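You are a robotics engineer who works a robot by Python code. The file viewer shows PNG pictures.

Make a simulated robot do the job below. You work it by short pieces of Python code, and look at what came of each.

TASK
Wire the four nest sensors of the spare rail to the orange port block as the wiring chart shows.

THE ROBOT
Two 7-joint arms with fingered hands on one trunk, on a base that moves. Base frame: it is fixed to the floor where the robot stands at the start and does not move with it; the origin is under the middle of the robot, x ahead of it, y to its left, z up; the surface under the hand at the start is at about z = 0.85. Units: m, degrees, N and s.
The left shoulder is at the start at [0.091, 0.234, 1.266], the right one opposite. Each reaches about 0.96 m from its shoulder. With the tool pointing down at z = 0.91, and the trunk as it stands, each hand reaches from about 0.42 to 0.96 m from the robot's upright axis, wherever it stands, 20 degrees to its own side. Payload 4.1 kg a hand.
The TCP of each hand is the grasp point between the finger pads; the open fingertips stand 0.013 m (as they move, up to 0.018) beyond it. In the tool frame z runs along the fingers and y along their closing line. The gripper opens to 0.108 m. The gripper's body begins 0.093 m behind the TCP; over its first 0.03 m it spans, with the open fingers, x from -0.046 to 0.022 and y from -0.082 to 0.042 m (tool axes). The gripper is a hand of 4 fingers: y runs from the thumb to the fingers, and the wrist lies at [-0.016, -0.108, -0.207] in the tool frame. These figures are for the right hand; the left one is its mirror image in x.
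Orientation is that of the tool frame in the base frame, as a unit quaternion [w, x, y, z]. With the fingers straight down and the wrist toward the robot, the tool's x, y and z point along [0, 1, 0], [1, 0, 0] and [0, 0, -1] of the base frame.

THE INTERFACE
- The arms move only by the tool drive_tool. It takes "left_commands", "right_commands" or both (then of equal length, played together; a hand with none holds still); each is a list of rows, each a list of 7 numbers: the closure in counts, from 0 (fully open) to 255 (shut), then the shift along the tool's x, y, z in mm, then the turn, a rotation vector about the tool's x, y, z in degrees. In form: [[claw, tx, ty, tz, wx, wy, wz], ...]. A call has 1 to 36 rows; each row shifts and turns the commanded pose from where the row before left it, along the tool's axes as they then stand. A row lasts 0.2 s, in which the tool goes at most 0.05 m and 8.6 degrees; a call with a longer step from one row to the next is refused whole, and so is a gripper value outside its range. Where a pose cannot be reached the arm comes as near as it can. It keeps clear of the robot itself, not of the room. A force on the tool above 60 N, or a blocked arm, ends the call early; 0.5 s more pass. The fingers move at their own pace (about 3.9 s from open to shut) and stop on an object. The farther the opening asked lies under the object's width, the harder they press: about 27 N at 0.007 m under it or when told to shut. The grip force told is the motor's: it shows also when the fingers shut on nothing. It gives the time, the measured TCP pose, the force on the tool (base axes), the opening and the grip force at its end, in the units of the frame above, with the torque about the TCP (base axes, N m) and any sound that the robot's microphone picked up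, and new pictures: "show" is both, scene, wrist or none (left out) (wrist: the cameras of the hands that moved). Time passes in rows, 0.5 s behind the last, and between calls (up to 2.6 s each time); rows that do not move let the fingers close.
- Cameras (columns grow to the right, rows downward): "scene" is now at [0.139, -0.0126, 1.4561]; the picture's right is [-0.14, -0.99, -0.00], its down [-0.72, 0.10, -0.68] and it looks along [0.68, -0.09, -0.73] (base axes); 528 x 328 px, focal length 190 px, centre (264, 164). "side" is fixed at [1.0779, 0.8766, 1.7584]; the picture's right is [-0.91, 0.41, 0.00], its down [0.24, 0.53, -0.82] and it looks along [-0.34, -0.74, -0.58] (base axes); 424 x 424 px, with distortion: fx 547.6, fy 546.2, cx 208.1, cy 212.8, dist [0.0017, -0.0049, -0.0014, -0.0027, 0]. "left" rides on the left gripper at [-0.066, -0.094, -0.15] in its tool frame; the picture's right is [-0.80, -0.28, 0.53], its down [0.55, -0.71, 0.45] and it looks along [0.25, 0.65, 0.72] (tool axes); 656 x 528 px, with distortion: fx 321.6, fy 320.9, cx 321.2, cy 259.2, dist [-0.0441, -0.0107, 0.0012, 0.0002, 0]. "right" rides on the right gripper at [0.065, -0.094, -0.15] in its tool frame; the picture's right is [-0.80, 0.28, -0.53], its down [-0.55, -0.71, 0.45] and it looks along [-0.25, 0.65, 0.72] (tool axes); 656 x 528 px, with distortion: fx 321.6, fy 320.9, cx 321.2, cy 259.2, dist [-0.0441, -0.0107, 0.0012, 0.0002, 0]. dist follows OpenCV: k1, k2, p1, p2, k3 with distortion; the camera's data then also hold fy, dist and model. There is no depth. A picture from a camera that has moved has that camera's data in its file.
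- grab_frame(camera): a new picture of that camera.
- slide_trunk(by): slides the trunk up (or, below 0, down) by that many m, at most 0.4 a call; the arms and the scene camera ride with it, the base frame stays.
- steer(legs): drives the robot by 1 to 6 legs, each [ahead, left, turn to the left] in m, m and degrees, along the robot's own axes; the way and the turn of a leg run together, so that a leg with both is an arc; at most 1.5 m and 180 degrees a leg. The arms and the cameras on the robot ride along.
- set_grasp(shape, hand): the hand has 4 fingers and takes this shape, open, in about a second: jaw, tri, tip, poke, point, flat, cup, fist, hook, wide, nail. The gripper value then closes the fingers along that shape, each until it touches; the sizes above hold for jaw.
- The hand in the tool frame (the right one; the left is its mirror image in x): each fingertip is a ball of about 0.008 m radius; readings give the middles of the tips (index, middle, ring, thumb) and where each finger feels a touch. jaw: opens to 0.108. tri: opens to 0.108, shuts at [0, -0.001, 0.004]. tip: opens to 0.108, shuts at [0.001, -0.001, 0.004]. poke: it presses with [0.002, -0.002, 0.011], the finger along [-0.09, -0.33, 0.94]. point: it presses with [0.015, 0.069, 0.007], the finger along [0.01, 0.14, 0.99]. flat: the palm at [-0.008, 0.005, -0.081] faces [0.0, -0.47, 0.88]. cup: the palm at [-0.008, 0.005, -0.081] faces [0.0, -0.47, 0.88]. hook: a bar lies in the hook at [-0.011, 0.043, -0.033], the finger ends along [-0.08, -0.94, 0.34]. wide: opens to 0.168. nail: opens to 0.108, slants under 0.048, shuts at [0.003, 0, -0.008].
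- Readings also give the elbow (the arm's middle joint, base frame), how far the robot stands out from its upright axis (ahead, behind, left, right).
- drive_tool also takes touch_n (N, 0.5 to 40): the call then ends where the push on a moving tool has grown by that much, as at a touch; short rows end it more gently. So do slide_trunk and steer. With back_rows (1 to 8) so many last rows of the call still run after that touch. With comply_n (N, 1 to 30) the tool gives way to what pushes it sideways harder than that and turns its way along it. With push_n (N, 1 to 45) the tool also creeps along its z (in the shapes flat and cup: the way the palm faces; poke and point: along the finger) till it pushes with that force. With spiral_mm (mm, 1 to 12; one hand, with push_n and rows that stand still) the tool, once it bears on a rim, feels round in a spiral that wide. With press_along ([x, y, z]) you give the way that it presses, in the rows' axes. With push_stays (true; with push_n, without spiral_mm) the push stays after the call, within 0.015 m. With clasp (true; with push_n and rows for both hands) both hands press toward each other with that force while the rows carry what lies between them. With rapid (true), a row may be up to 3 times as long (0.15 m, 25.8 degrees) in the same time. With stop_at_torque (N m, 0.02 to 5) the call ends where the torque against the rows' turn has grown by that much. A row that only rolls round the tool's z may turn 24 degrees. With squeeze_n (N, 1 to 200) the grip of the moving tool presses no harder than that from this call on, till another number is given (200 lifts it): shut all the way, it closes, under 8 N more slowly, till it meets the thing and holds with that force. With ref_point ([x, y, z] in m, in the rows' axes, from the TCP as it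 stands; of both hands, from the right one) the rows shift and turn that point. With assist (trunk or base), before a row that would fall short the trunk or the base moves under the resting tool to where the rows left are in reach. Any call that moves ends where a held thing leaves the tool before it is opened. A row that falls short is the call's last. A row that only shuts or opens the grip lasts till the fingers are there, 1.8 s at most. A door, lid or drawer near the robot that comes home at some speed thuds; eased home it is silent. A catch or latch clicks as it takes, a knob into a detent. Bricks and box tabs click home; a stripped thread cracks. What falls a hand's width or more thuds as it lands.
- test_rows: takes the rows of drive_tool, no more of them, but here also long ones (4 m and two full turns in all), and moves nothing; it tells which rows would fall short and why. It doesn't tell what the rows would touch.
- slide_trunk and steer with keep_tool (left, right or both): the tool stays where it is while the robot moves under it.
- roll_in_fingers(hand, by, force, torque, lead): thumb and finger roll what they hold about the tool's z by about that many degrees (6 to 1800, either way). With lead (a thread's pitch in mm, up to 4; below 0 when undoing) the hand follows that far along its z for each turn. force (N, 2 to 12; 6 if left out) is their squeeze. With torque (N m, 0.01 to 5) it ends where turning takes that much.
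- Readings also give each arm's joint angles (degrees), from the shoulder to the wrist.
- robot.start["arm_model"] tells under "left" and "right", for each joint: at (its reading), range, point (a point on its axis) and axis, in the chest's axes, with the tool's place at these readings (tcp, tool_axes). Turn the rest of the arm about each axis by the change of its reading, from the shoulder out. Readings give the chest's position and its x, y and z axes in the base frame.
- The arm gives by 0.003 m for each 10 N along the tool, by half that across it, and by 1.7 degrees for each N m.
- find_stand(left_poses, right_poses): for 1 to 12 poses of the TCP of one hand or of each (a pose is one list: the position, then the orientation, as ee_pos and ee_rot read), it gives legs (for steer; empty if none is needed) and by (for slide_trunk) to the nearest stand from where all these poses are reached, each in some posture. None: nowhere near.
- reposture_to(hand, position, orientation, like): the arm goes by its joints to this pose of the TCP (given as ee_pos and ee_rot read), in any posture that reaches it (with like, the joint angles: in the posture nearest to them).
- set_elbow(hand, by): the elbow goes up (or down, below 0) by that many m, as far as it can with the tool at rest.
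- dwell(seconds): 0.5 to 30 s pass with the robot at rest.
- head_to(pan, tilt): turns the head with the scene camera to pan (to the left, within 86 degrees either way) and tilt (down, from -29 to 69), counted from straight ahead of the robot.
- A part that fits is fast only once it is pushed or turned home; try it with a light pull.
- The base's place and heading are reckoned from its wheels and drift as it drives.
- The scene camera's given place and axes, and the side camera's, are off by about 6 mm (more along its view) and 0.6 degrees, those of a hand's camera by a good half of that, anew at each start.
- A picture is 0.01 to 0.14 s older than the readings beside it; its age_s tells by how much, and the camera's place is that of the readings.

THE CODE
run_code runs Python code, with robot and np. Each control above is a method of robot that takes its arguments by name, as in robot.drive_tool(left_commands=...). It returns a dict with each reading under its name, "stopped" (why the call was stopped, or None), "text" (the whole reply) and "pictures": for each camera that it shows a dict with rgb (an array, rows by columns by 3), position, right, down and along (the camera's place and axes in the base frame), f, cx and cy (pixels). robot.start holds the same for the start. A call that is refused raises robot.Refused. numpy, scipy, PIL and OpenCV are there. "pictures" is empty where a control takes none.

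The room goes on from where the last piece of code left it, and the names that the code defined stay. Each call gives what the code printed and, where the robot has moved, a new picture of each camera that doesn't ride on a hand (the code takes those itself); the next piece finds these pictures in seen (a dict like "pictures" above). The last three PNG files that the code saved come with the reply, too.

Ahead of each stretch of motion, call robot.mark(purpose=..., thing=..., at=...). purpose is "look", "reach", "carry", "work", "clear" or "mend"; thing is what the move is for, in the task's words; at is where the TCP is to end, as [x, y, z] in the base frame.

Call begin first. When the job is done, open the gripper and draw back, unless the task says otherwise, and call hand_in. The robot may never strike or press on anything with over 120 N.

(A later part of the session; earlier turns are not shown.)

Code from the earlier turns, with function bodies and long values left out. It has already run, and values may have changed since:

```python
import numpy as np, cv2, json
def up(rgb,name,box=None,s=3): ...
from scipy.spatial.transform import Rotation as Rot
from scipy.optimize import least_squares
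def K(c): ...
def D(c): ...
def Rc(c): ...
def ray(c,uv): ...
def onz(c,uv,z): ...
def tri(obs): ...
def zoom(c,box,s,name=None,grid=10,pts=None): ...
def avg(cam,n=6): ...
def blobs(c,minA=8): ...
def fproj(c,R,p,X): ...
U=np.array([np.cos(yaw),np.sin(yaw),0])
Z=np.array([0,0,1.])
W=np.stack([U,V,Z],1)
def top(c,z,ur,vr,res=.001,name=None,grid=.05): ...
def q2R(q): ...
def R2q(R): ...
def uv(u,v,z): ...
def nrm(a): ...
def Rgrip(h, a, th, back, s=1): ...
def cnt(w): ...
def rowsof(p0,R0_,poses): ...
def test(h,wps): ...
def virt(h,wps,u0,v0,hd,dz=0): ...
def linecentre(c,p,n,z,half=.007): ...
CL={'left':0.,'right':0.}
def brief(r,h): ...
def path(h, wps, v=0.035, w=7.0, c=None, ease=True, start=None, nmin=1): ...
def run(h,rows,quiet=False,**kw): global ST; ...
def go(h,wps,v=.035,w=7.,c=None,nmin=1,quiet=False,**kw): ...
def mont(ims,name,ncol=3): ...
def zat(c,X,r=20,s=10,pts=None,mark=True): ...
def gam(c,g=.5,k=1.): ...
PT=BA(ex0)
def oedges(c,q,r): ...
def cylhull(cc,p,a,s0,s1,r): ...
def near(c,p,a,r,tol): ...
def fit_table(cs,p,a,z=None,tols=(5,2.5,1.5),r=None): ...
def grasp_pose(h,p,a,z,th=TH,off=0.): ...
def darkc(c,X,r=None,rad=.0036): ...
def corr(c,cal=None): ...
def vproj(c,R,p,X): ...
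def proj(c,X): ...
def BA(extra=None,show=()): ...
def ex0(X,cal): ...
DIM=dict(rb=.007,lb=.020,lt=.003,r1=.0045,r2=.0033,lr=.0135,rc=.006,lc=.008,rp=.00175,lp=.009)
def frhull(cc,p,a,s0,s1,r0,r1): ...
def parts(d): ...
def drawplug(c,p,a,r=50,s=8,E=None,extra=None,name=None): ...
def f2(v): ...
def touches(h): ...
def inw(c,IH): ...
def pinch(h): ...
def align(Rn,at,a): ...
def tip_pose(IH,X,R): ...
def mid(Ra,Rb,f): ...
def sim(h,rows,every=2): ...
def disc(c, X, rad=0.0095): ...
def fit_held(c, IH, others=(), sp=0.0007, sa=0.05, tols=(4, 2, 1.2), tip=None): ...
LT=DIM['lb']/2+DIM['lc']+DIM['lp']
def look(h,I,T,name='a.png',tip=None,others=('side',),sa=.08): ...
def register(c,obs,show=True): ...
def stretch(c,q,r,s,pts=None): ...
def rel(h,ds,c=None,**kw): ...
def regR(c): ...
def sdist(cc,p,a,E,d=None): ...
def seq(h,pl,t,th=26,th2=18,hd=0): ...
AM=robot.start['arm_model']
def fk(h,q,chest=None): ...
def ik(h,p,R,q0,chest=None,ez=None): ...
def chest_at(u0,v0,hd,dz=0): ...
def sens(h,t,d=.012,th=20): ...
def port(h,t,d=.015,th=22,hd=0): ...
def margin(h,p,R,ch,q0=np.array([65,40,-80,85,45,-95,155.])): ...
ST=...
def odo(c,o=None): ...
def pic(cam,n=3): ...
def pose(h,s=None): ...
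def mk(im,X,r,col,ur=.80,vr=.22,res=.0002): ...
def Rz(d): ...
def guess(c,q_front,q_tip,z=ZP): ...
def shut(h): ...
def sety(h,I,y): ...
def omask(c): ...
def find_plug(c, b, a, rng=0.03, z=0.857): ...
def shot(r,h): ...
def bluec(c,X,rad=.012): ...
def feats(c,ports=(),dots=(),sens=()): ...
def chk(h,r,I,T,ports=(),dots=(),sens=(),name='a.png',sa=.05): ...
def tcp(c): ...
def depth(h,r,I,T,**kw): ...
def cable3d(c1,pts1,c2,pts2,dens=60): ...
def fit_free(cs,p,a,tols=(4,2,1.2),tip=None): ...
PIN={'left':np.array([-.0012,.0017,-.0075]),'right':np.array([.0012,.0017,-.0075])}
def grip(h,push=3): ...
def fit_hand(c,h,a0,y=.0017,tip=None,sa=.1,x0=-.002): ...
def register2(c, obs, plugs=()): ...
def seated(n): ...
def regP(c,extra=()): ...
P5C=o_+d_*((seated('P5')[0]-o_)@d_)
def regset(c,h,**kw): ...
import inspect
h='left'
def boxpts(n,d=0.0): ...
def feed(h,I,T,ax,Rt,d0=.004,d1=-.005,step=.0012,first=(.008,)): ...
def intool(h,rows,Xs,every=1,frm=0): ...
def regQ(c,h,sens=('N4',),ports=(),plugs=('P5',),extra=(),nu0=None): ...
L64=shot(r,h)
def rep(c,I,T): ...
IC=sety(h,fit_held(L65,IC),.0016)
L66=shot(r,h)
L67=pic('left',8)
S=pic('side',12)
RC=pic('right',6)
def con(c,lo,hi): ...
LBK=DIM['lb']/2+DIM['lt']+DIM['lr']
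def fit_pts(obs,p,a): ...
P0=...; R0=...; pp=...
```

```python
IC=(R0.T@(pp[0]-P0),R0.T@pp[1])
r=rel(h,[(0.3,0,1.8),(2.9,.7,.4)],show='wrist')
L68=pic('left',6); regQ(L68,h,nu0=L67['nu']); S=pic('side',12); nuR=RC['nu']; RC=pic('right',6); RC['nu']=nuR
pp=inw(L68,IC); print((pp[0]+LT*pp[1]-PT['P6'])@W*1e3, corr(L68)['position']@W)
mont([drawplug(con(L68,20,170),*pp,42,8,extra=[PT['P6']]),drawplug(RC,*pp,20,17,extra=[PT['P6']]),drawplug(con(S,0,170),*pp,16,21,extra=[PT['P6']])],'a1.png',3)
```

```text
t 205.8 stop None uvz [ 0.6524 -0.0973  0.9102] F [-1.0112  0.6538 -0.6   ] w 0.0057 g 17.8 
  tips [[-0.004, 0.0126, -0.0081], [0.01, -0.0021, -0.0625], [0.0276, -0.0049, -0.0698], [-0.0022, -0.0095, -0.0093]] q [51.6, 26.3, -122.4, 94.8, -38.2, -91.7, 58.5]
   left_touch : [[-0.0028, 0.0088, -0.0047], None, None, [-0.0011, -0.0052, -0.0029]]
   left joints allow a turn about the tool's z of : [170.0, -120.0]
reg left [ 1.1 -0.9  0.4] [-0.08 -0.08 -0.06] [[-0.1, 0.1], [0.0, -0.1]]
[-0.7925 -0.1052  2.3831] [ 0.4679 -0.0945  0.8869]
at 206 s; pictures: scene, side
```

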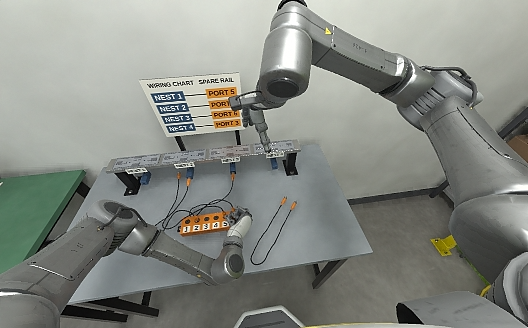

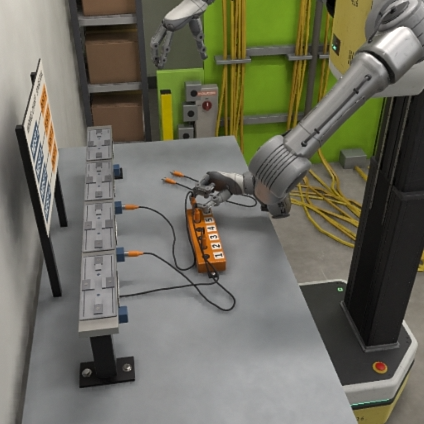

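View /workdir/runs/start0/a1.png

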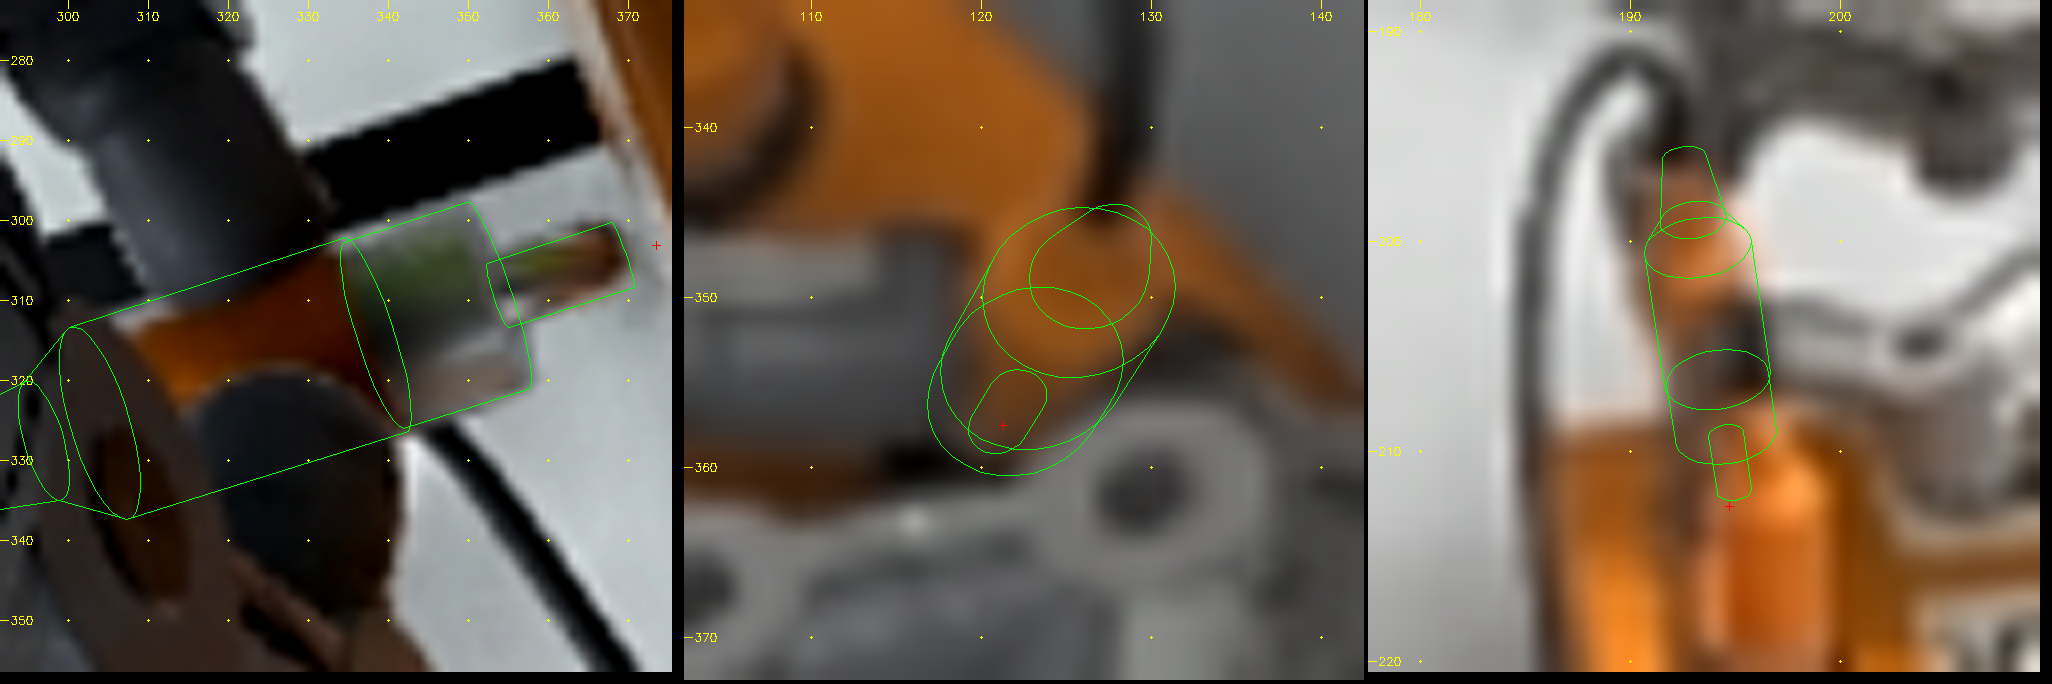

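```python
r=rel(h,[(0.9,0.1,-.8)]+[(-.1,0,-1.2)]*6,touch_n=4,show='wrist')
L69=pic('left',6); regQ(L69,h,nu0=L68['nu']); S=pic('side',12); RC=pic('right',6); RC['nu']=nuR
pp=inw(L69,IC); print((pp[0]+LT*pp[1]-PT['P6'])@W*1e3, corr(L69)['position']@W)
mont([drawplug(con(L69,20,170),*pp,42,8,extra=[PT['P6']]),drawplug(RC,*pp,20,17,extra=[PT['P6']]),drawplug(con(S,0,170),*pp,16,21,extra=[PT['P6']])],'a.png',2)
```

```text
t 207.4 stop stopped in row 6 (left hand): the force on the tool changed by as much as was asked; the commanded pose now lies on the row's line, as far along as the tool got uvz [ 0.6527 -0.0969  0.9063] F [-1.3375  1.0822 -0.4   ] w 0.0056 g 17.3 
  tips [[-0.0019, 0.0117, -0.0081], [0.01, -0.0021, -0.0625], [0.0276, -0.0049, -0.0698], [-0.0019, -0.0106, -0.0089]] q [51.3, 26.2, -122.3, 93.9, -38.3, -91.2, 58.8]
   left_touch : [[0.0002, 0.0075, -0.0041], None, None, [0.0011, -0.005, -0.0037]]
   left joints allow a turn about the tool's z of : [170.0, -120.0]
   stopped in row 6 (left hand) : the force on the tool changed by as much as was asked; the commanded pose now lies on the row's line, as far along as the tool got
reg left [ 1.4 -1.2  0.9] [-0.1  -0.08 -0.04] [[-0.0, 0.1], [-0.0, -0.1]]
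[ 0.1666 -0.2088 -1.6514] [ 0.4689 -0.0946  0.8829]
at 207 s; pictures: scene, side, a.png
```

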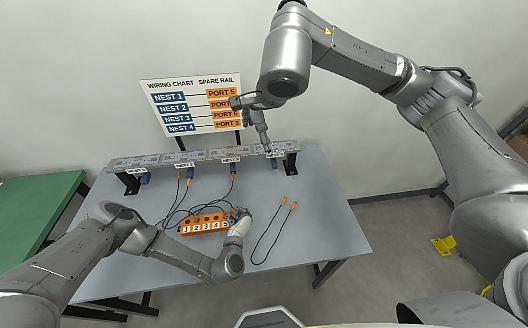

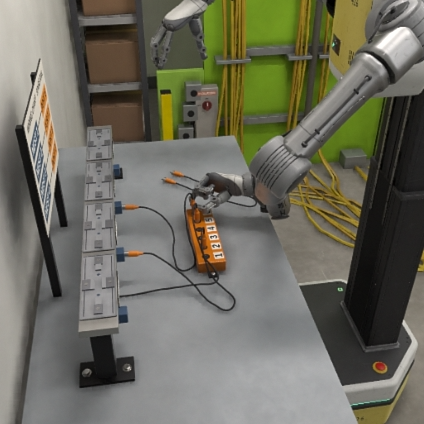

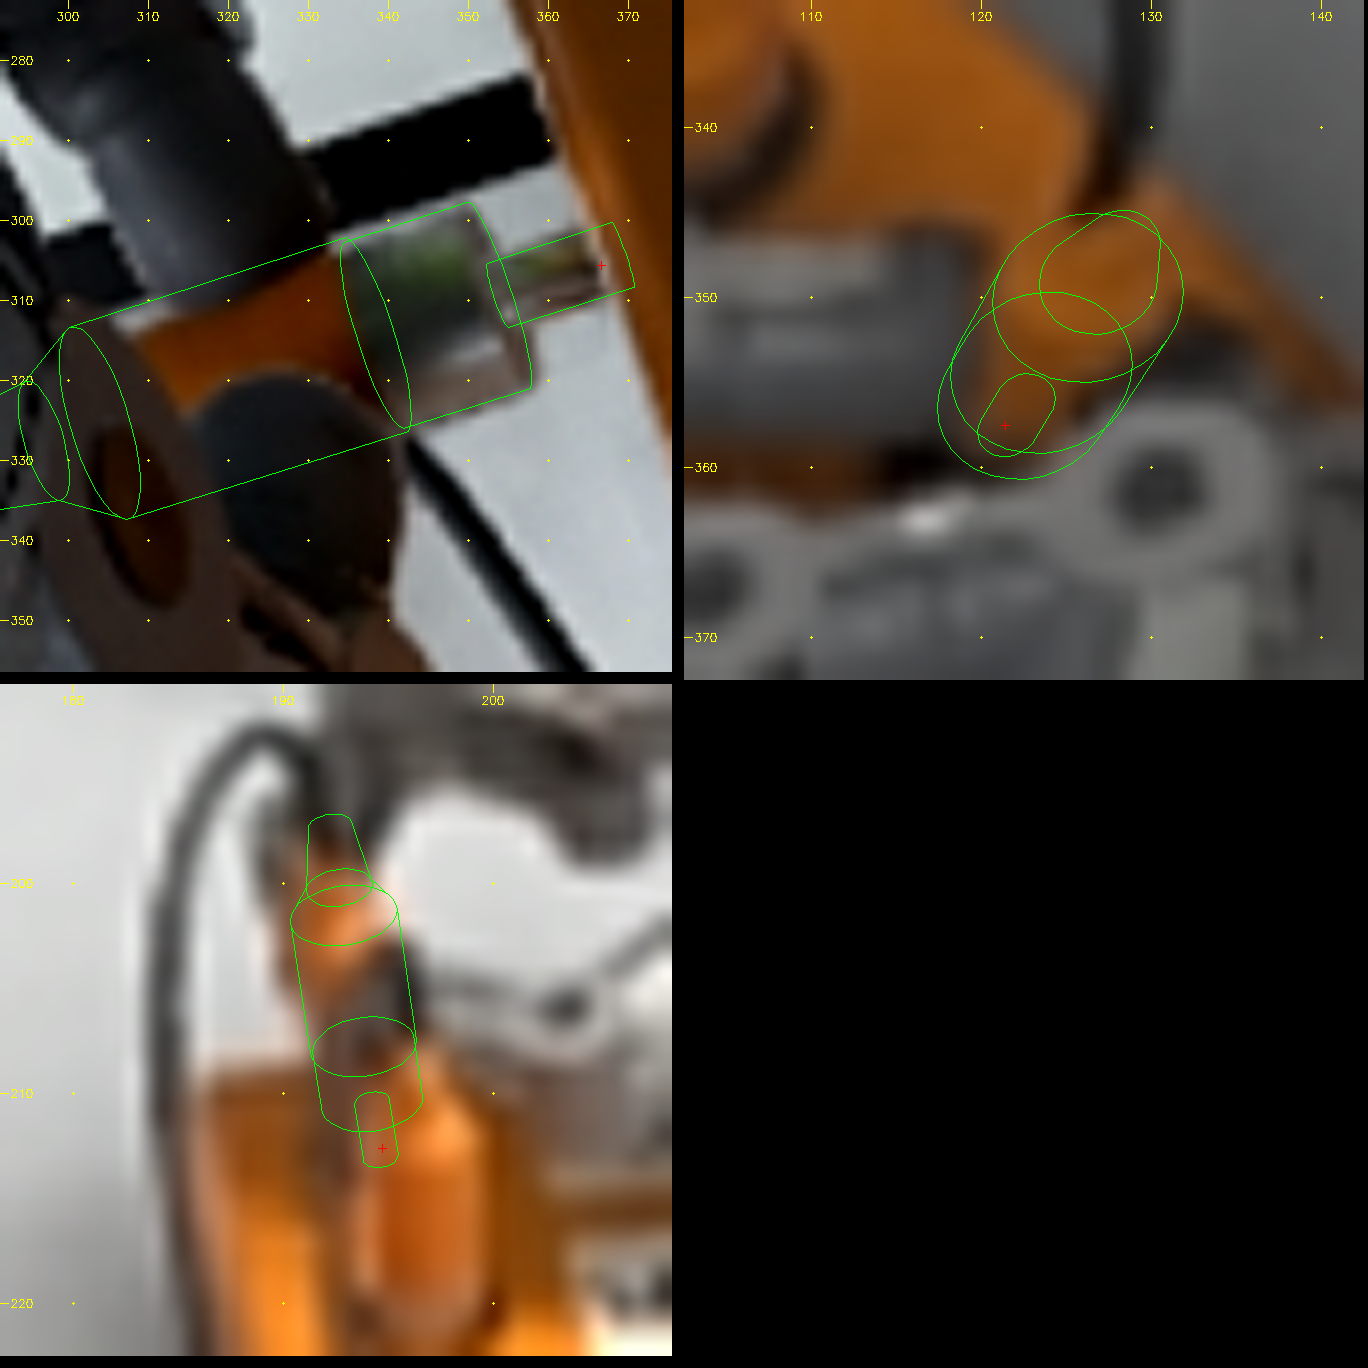

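```python
r=rel(h,[(-1.3,0.1,-.3),(-1.3,0.1,-.3),(-1.0,0.1,-.4)]+[(0,0,-1.)]*4,touch_n=5,show='wrist')
L70=pic('left',6); regQ(L70,h,nu0=L69['nu']); S=pic('side',12); RC=pic('right',6); RC['nu']=nuR
pp=inw(L70,IC); print((pp[0]-PT['P6'])@W*1e3, corr(L70)['position']@W)
pv=(PT['P6']+((pp[0]-PT['P6'])[2])*Z,-Z)
mont([drawplug(con(L70,20,170),*pv,42,7,extra=[PT['P6']]),drawplug(RC,*pv,20,15,extra=[PT['P6']]),drawplug(con(S,0,170),*pv,16,18,extra=[PT['P6']])],'a.png',3)
```

```text
t 209.1 stop stopped in row 5 (left hand): the force on the tool changed by as much as was asked; the commanded pose now lies on the row's line, as far along as the tool got uvz [ 0.6483 -0.0961  0.905 ] F [ 0.1719  0.8778 -1.    ] w 0.006 g 18.1 
  tips [[-0.0034, 0.0115, -0.008], [0.01, -0.0021, -0.0625], [0.0276, -0.0049, -0.0698], [-0.0023, -0.0102, -0.01]] q [50.9, 26.1, -122.3, 94.0, -38.7, -91.5, 58.6]
   left_touch : [[-0.001, 0.0083, -0.0043], None, None, [0.0012, -0.0043, -0.0025]]
   left joints allow a turn about the tool's z of : [170.0, -120.0]
   stopped in row 5 (left hand) : the force on the tool changed by as much as was asked; the commanded pose now lies on the row's line, as far along as the tool got
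reg left [ 1.9 -1.8  1.5] [-0.09 -0.07 -0.01] [[0.0, 0.1], [-0.0, -0.1]]
[-0.2571 -0.2614 25.1332] [ 0.4654 -0.094   0.8813]
at 209 s; pictures: scene, side, a.png
```

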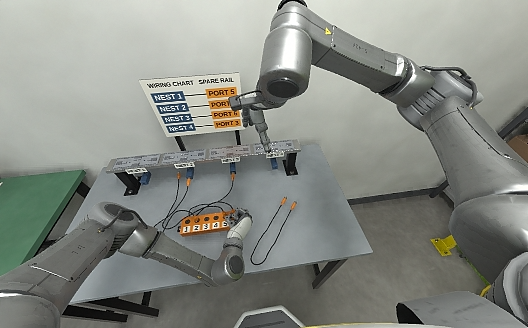

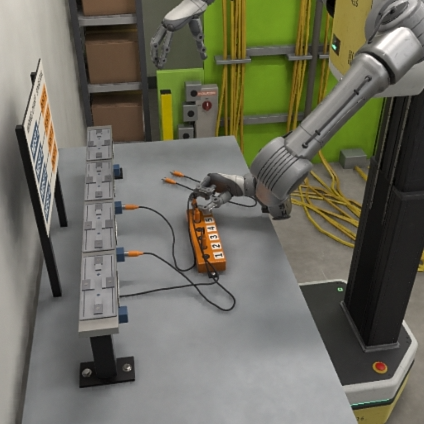

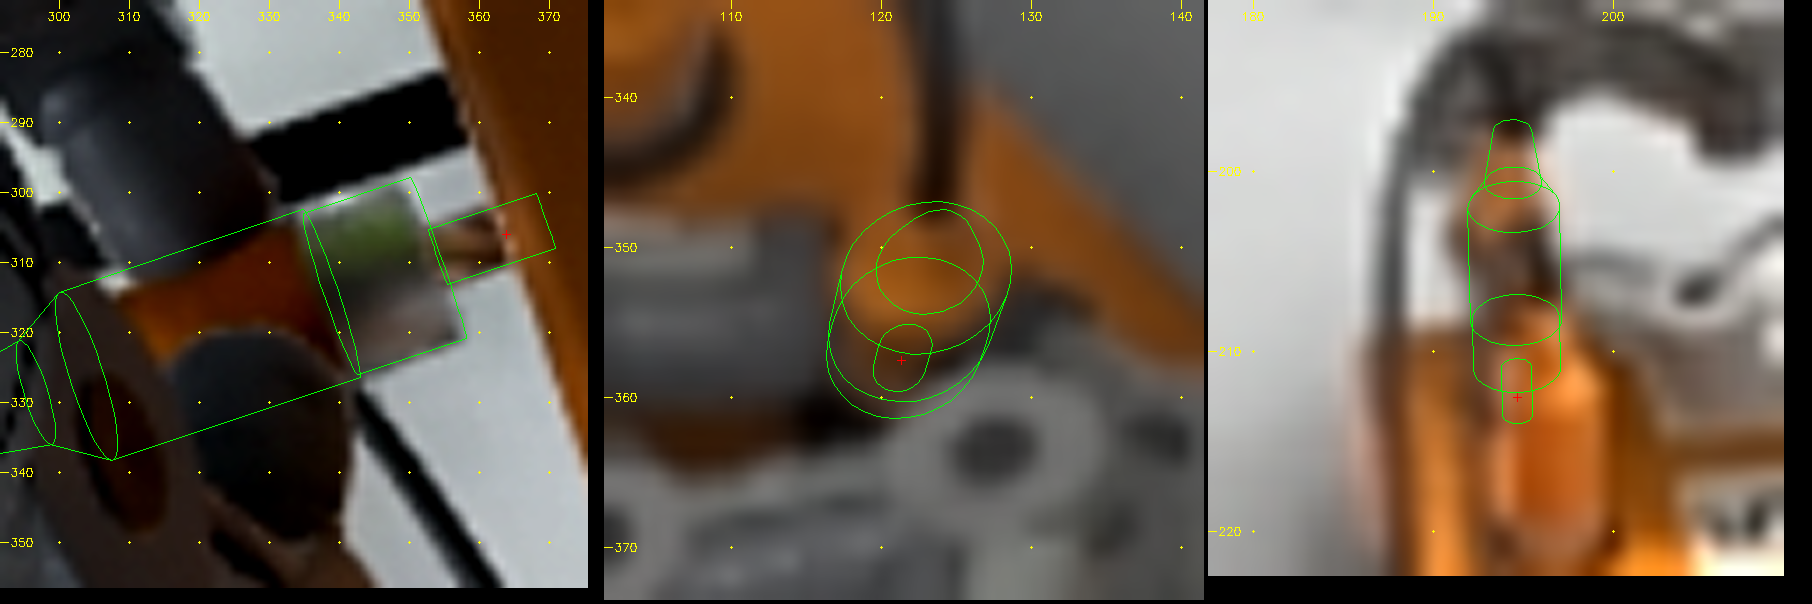

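```python
r=rel(h,[(0.2,-.3,-1.2),(0.2,-.3,-1.2)]+[(0,0,-1.2)]*8,touch_n=18,squeeze_n=21,show='wrist')
L71=pic('left',3); regQ(L71,h,nu0=L70['nu']); S=pic('side',6); RC=pic('right',3); RC['nu']=nuR
pv=(PT['P6']+.020*Z,-Z); print(corr(L71)['position']@W)
mont([drawplug(con(L71,10,170),*pv,42,7,extra=[PT['P6']]),drawplug(RC,*pv,20,15,extra=[PT['P6']]),drawplug(con(S,0,170),*pv,16,18,extra=[PT['P6']])],'a.png',3)
```

```text
t 211.6 stop None uvz [ 0.6489 -0.0982  0.8973] F [-2.2035  2.7101 14.9   ] w 0.0056 g 20.9 
  tips [[-0.0034, 0.0115, -0.008], [0.01, -0.0021, -0.0625], [0.0276, -0.0049, -0.0698], [-0.0023, -0.0102, -0.01]] q [50.1, 25.4, -122.2, 91.9, -39.1, -90.7, 59.3]
   left_touch : [[-0.0002, 0.0082, -0.0038], None, None, [-0.0021, -0.0052, -0.003]]
   left joints allow a turn about the tool's z of : [170.0, -120.0]
   heard : snap
reg left [ 1.9 -1.7  0.5] [-0.07 -0.01 -0.01] [[0.0, 0.1], [-0.0, -0.1]]
[ 0.4652 -0.095   0.8733]
at 212 s; pictures: scene, side, a.png
```

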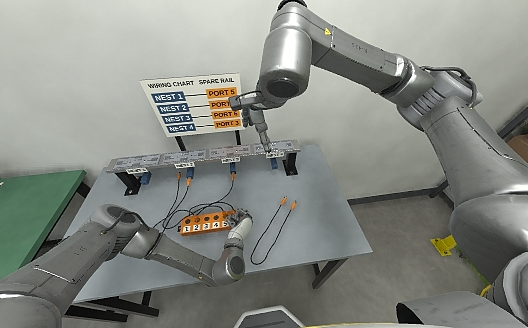

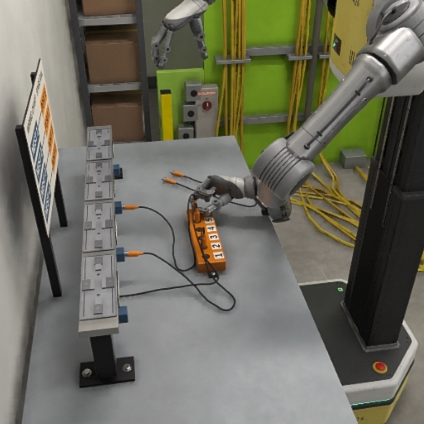

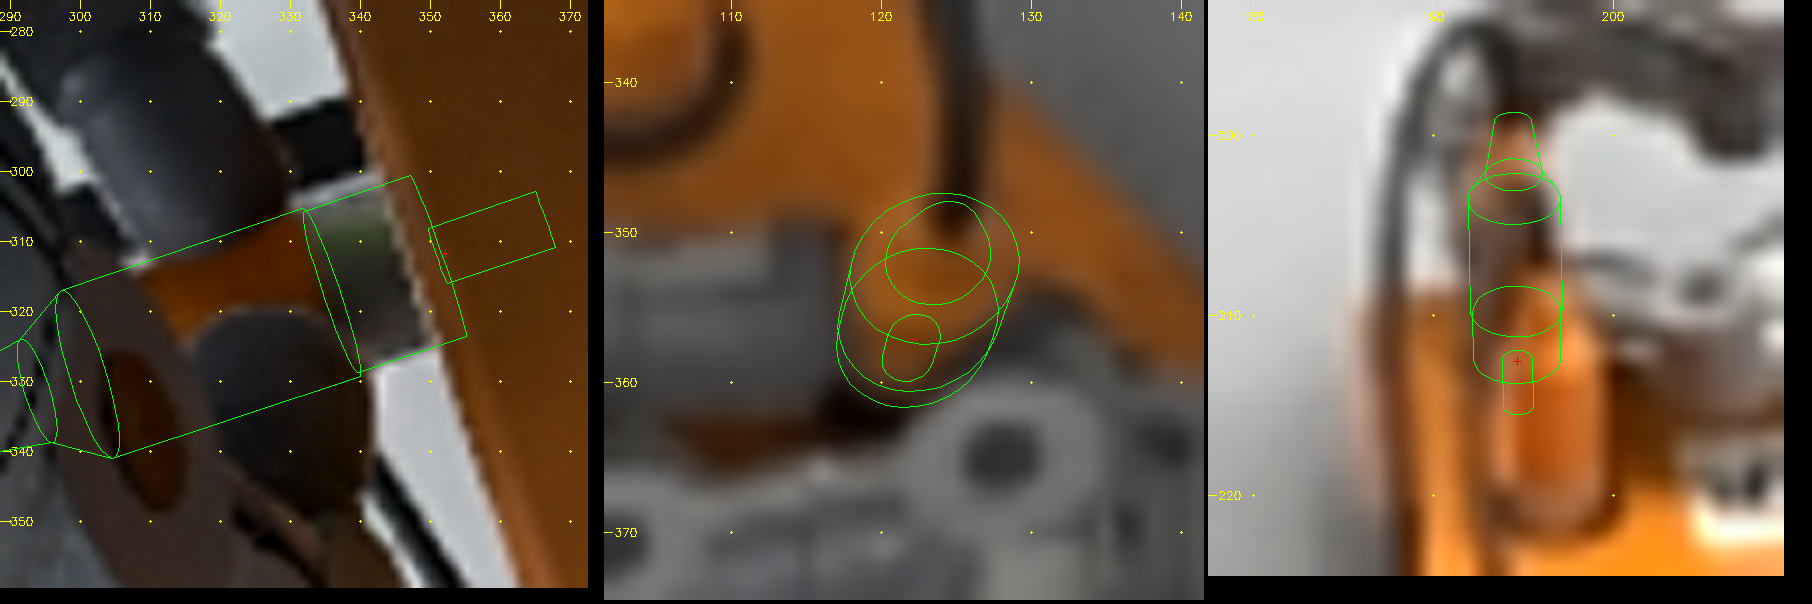

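```python
robot.mark(purpose='work',thing='light pull on the plug in PORT 6',at=(pose(h)[0]+.004*Z).tolist())
r=rel(h,[(-.3,.3,2.6),(-.2,.3,2.6),(0,0,2.5),(0,0,0),(0,0,0)],show='wrist'); print(np.array(r['left_mean force'])@W)
L72=pic('left',3); regQ(L72,h,nu0=L71['nu']); S=pic('side',6); RC=pic('right',3); RC['nu']=nuR
mont([drawplug(con(L72,10,170),*pv,42,7,extra=[PT['P6']]),zoom(gam(RC,.7),(0,0,656,528),1.4,grid=1000)],'a.png',2)
```

```text
t 213.1 stop None uvz [ 0.6494 -0.0962  0.9012] F [-1.9541 -0.4376 -5.1   ] w 0.0048 g 21.0 
  tips [[-0.0025, 0.0117, -0.0069], [0.01, -0.0021, -0.0625], [0.0276, -0.0049, -0.0698], [-0.0017, -0.0105, -0.0081]] q [50.3, 26.1, -122.0, 93.2, -39.1, -91.0, 58.6]
   left_mean force : [-1.2, -0.07, -1.63]
   left_touch : [[0.0005, 0.0082, -0.0027], None, None, [0.0021, -0.0038, -0.001]]
   right_mean force : [-0.12, -0.22, -0.25]
   left joints allow a turn about the tool's z of : [170.0, -120.0]
[-1.1378 -0.3878 -1.63  ]
reg left [ 1.2 -1.6 -0.1] [-0.03 -0.03 -0.04] [[-0.0, 0.1], [0.0, -0.1]]
at 213 s; pictures: scene, side, a.png
```

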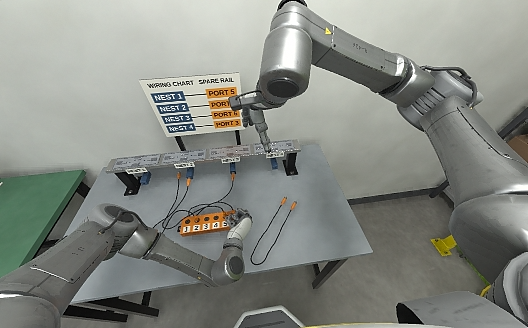

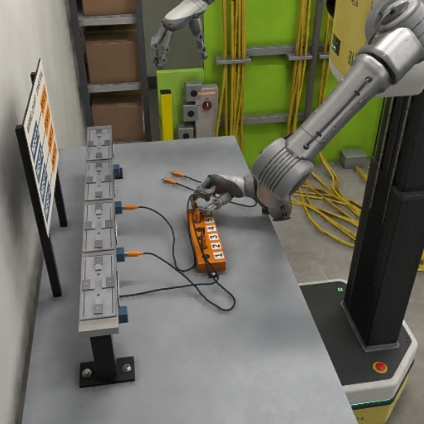

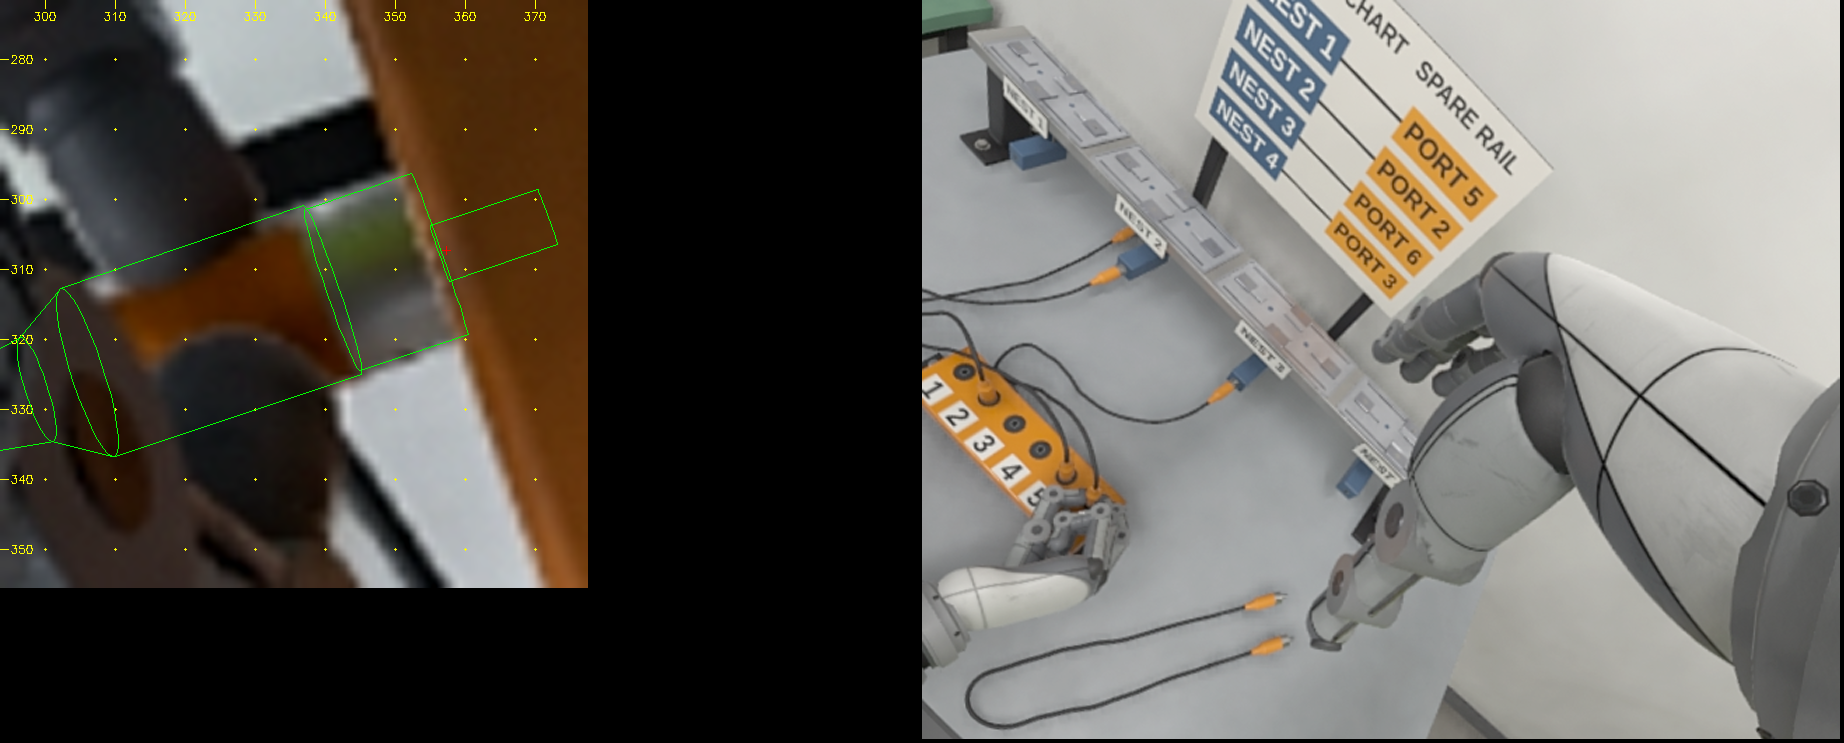

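```python
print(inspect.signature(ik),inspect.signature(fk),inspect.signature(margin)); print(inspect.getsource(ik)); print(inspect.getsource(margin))
for hh in ('left','right'): print(hh,[j['range'] for j in robot.start['arm_model'][hh]['joints']] if 'joints' in robot.start['arm_model'][hh] else robot.start['arm_model'][hh].keys())
register(RC,feats(RC,ports=('P1','P3','P4'),dots=('d1a','d2a','d3a','d3b')))
E1=fit_table([RC],uv(.6986,-.3198,.8574),uv(.78,-.626,0),.8574); E2=fit_table([RC],uv(.6688,-.3573,.8574),uv(.78,-.626,0),.8574)
print(E1[0]@W,E1[1]@W,E2[0]@W,E2[1]@W)
for hh,hd in (('left',28),('right',12)):
    g1=grasp_pose(hh,*E1,.8605,th=10); g2=grasp_pose(hh,*E2,.8605,th=20)
    p,R=pose(hh)
    print(hh,test(hh,[(mid_p,mid(R,g1[1],f)) for mid_p,f in (((p+g1[0])/2+.08*Z,.5),)]+[g1,sens(hh,'N4',.019,10),g2,(uv(.68,-.15,.98),mid(g2[1],port(hh,'P3',.02,20,hd)[1],.5)),port(hh,'P3',.02,20,hd)])['text'][:900])
```

```text
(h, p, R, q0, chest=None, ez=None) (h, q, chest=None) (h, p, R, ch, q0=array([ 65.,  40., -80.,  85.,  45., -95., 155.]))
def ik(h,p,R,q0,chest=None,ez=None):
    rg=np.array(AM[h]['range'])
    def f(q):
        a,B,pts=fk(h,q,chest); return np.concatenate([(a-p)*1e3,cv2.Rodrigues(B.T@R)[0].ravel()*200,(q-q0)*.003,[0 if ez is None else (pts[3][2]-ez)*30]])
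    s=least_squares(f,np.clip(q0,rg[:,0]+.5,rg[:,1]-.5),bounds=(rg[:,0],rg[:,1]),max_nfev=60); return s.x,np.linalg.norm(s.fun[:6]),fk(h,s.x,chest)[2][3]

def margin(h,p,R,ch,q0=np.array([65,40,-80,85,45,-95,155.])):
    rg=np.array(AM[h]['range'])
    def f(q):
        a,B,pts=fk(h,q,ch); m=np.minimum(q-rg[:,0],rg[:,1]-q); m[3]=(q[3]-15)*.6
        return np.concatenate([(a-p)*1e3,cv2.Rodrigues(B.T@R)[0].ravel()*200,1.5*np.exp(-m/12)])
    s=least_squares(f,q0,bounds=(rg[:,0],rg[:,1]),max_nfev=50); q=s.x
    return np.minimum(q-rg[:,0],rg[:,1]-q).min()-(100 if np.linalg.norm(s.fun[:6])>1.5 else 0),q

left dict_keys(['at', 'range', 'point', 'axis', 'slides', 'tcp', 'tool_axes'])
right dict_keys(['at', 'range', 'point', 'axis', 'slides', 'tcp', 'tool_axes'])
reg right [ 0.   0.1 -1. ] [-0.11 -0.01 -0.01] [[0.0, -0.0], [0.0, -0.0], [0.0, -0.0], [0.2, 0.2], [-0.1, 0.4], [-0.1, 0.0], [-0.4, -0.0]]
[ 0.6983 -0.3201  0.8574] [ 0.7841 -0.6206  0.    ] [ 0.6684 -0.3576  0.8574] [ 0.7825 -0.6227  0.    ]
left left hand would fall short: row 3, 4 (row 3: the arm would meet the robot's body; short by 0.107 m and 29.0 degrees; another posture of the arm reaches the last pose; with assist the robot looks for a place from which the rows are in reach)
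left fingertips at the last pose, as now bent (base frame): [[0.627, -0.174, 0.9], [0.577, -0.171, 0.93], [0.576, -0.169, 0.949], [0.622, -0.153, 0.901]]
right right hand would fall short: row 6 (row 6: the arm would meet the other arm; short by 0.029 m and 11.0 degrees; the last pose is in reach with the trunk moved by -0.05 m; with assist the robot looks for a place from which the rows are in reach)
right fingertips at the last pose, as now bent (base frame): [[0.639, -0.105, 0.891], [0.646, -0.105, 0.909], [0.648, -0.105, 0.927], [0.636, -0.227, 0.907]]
at 213 s; pictures: scene, side
```

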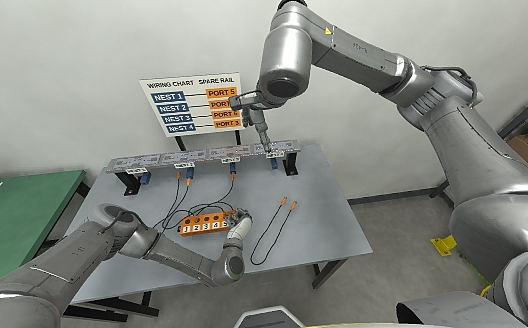

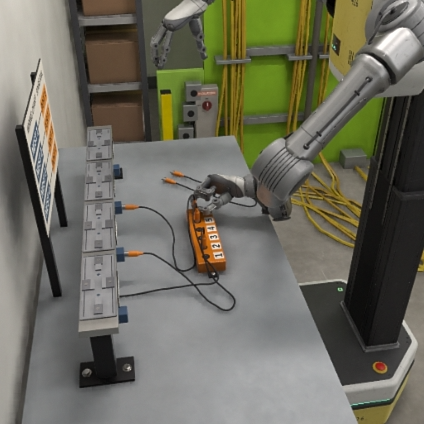

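```python
h='left'; p,R=pose(h)
Ro=Rgrip(h,-U,-42,Z); hd=uv(.88,.47,0)
wl=[(p-.035*hd+.008*Z,R,.016),(uv(.60,-.10,.975),mid(R,Ro,.25)),(uv(.65,.02,1.02),mid(R,Ro,.7)),(uv(.73,.16,1.02),Ro)]
rl=path(h,wl,v=.03,w=6,c=cnt(.026)); sim(h,rl,3)
A1g=uv(.915,.177,.86)
for th in (50,55):
    Ra=Rgrip(h,-U,-th,Z)
    print(th,test(h,[w[:2] for w in wl]+[(uv(.82,.177,.92),Ra),(A1g-Ra@PIN[h],Ra),(uv(.79,.2,.89),Ra),(PT['N1']-.019*U-Ra@PIN[h],Ra)])['text'].split('\n')[0])
p,R=pose('right'); TH=10
pg,Rg=grasp_pose('right',*E1,.8605,th=TH)
wr=[(uv(.67,-.29,1.15),mid(R,Rg,.55)),(pg+.10*Z,mid(R,Rg,.95)),(pg+.035*Z,Rg,.02)]
rr=path('right',wr,v=.035,w=7.5,c=cnt(.026)); sim('right',rr,3); print(len(rl),len(rr))
q=np.array(ST['right_joint angles']); pp_,RR=p,R
for i,r_ in enumerate(rr):
    pp_=pp_+RR@np.array(r_[1:4])/1e3; RR=RR@Rot.from_rotvec(np.radians(r_[4:])).as_matrix()
    q,e,el=ik('right',pp_,RR,q)
    if i%4==0 or i==len(rr)-1: print(i,np.round(q),round(e,2),el@W)
print(AM['right']['range'])
```

```text
0 tcp [ 0.645 -0.099  0.904] cam [ 0.458 -0.096  0.879] wrist [ 0.421 -0.089  0.972]
3 tcp [ 0.61  -0.106  0.943] cam [ 0.423 -0.091  0.93 ] wrist [ 0.393 -0.082  1.026]
6 tcp [ 0.619 -0.054  0.992] cam [ 0.436 -0.012  1.009] wrist [0.424 0.002 1.108]
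9 tcp [0.652 0.022 1.018] cam [0.481 0.088 1.061] wrist [0.485 0.105 1.16 ]
12 tcp [0.694 0.097 1.02 ] cam [0.534 0.178 1.077] wrist [0.549 0.195 1.175]
15 tcp [0.73 0.16 1.02] cam [0.58  0.252 1.088] wrist [0.603 0.268 1.185]
every row is in reach
50 every row is in reach
55 every row is in reach
0 tcp [ 0.656 -0.212  1.273] cam [ 0.553 -0.167  1.424] wrist [ 0.553 -0.25   1.479]
3 tcp [ 0.66  -0.235  1.237] cam [ 0.576 -0.156  1.386] wrist [ 0.544 -0.234  1.44 ]
6 tcp [ 0.664 -0.257  1.201] cam [ 0.611 -0.155  1.35 ] wrist [ 0.55  -0.216  1.401]
9 tcp [ 0.668 -0.28   1.166] cam [ 0.652 -0.167  1.316] wrist [ 0.571 -0.202  1.363]
12 tcp [ 0.676 -0.296  1.108] cam [ 0.698 -0.187  1.26 ] wrist [ 0.609 -0.19   1.305]
15 tcp [ 0.688 -0.307  1.032] cam [ 0.744 -0.216  1.187] wrist [ 0.658 -0.186  1.23 ]
18 tcp [ 0.698 -0.318  0.958] cam [ 0.779 -0.255  1.116] wrist [ 0.708 -0.196  1.158]
21 tcp [ 0.699 -0.319  0.898] cam [ 0.786 -0.269  1.057] wrist [ 0.724 -0.201  1.099]
22 tcp [ 0.699 -0.319  0.888] cam [ 0.787 -0.271  1.048] wrist [ 0.726 -0.202  1.089]
every row is in reach
16 23
0 [  76.   44.  -48.  117. -120.   98. -112.] 0.0 [ 0.5622 -0.5737  1.4008]
4 [  84.   45.  -66.  119. -123.  103.  -77.] 0.0 [ 0.568  -0.5602  1.4407]
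8 [  89.   41.  -80.  112. -118.  108.  -46.] 0.0 [ 0.5789 -0.5286  1.4551]
12 [  84.   35.  -86.  100. -114.  111.  -22.] 0.0 [ 0.5878 -0.5041  1.4108]
16 [  75.   28.  -89.   79. -110.  107.   -5.] 0.0 [ 0.5848 -0.4793  1.3366]
20 [  69.   22.  -90.   59. -106.  101.    3.] 0.0 [ 0.5723 -0.45    1.2784]
22 [  67.   19.  -91.   53. -106.   98.    3.] 0.0 [ 0.5663 -0.4369  1.2605]
[[-66.0, 170.0], [-23.0, 147.0], [-147.0, 147.0], [2.0, 144.0], [-164.0, 164.0], [-115.0, 115.0], [-172.0, 172.0]]
at 213 s; pictures: scene, side
```

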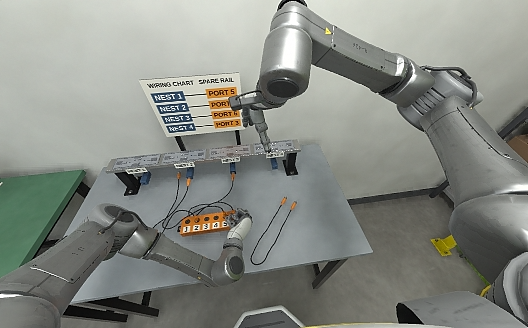

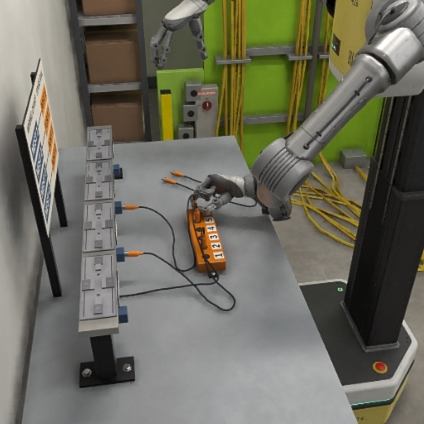

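```python
def run2(rl,rr,**kw):
    global ST
    n=max(len(rl),len(rr)); rl=list(rl)+[[rl[-1][0]]+[0]*6]*(n-len(rl)); rr=list(rr)+[[rr[-1][0]]+[0]*6]*(n-len(rr))
    r=robot.drive_tool(left_commands=rl,right_commands=rr,**kw); ST=r; CL['left']=rl[-1][0]; CL['right']=rr[-1][0]; brief(r,'left'); brief(r,'right'); return r
robot.mark(purpose='clear',thing='plug in PORT 6',at=wl[-1][0].tolist())
r=rel('left',[(0,0,-.8),(0,0,0),(0,0,0)],c=cnt(.026))
if r['left_width']>.02:
    robot.mark(purpose='reach',thing='plug of the fourth lead',at=pg.tolist())
    ST=robot.set_grasp(shape='nail',hand='right')
    rl=path('left',wl,v=.03,w=6,c=cnt(.026)); rr=path('right',wr,v=.035,w=7.5,c=cnt(.026))
    r=run2(rl,rr,show='wrist')
    R1=pic('right',3); LO=pic('left',3)
    b2,a2,sc=find_plug(R1,*E1,rng=.015); print(b2@W,a2@W,sc)
    mont([drawplug(gam(R1,.7),b2,a2,50,7),zoom(gam(R1,.7),(0,0,656,528),1.33,grid=1000)],'a.png',2)
    zoom(gam(LO,.7),(0,0,656,528),2,name='b.png',grid=1000,pts=[proj(corr(LO),PT[k])[0] for k in ['P1','P3','P4','N1','N4','d1a','d1b']])
```

```text
t 215.7 stop None uvz [ 0.6497 -0.0962  0.9015] F [ 0.4122  0.0104 -0.4   ] w 0.027 g 0.1 
  tips [[-0.0008, 0.0213, -0.0083], [0.0085, -0.0044, -0.0516], [0.0268, -0.0067, -0.0598], [0.0003, -0.022, -0.0089]] q [50.2, 26.0, -121.9, 93.1, -39.2, -91.0, 58.7]
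   left_mean force : [0.42, -0.46, 0.26]
   right_mean force : [-0.21, 0.13, 0.01]
   left joints allow a turn about the tool's z of : [170.0, -120.0]
t 222.3 stop None uvz [0.7303 0.1572 1.017 ] F [0.1289 0.6583 0.1   ] w 0.027 g 0.2 
  tips [[-0.0008, 0.0213, -0.0083], [0.0085, -0.0044, -0.0516], [0.0268, -0.0067, -0.0598], [0.0003, -0.022, -0.0089]] q [87.3, 70.1, -132.2, 93.4, -122.0, -23.2, 156.3]
   left joints allow a turn about the tool's z of : [40.0, -220.0]
   right joints allow a turn about the tool's z of : [160.0, -140.0]
t 222.3 stop None uvz [ 0.702  -0.3184  0.8875] F [0.4552 0.2299 0.2   ] w 0.0267 g 0.1 
  tips [[0.0019, 0.0213, -0.0077], [-0.0104, -0.0047, -0.0508], [-0.0268, -0.0073, -0.0597], [0.0002, -0.0215, -0.0094]] q [70.2, 19.3, -99.1, 53.0, -98.5, 93.9, 3.4]
   left joints allow a turn about the tool's z of : [40.0, -220.0]
   right joints allow a turn about the tool's z of : [160.0, -140.0]
[ 0.6971 -0.3194  0.857 ] [ 0.7872 -0.6167  0.    ] 37.81796598434448
at 222 s; pictures: scene, side, a.png, b.png
```

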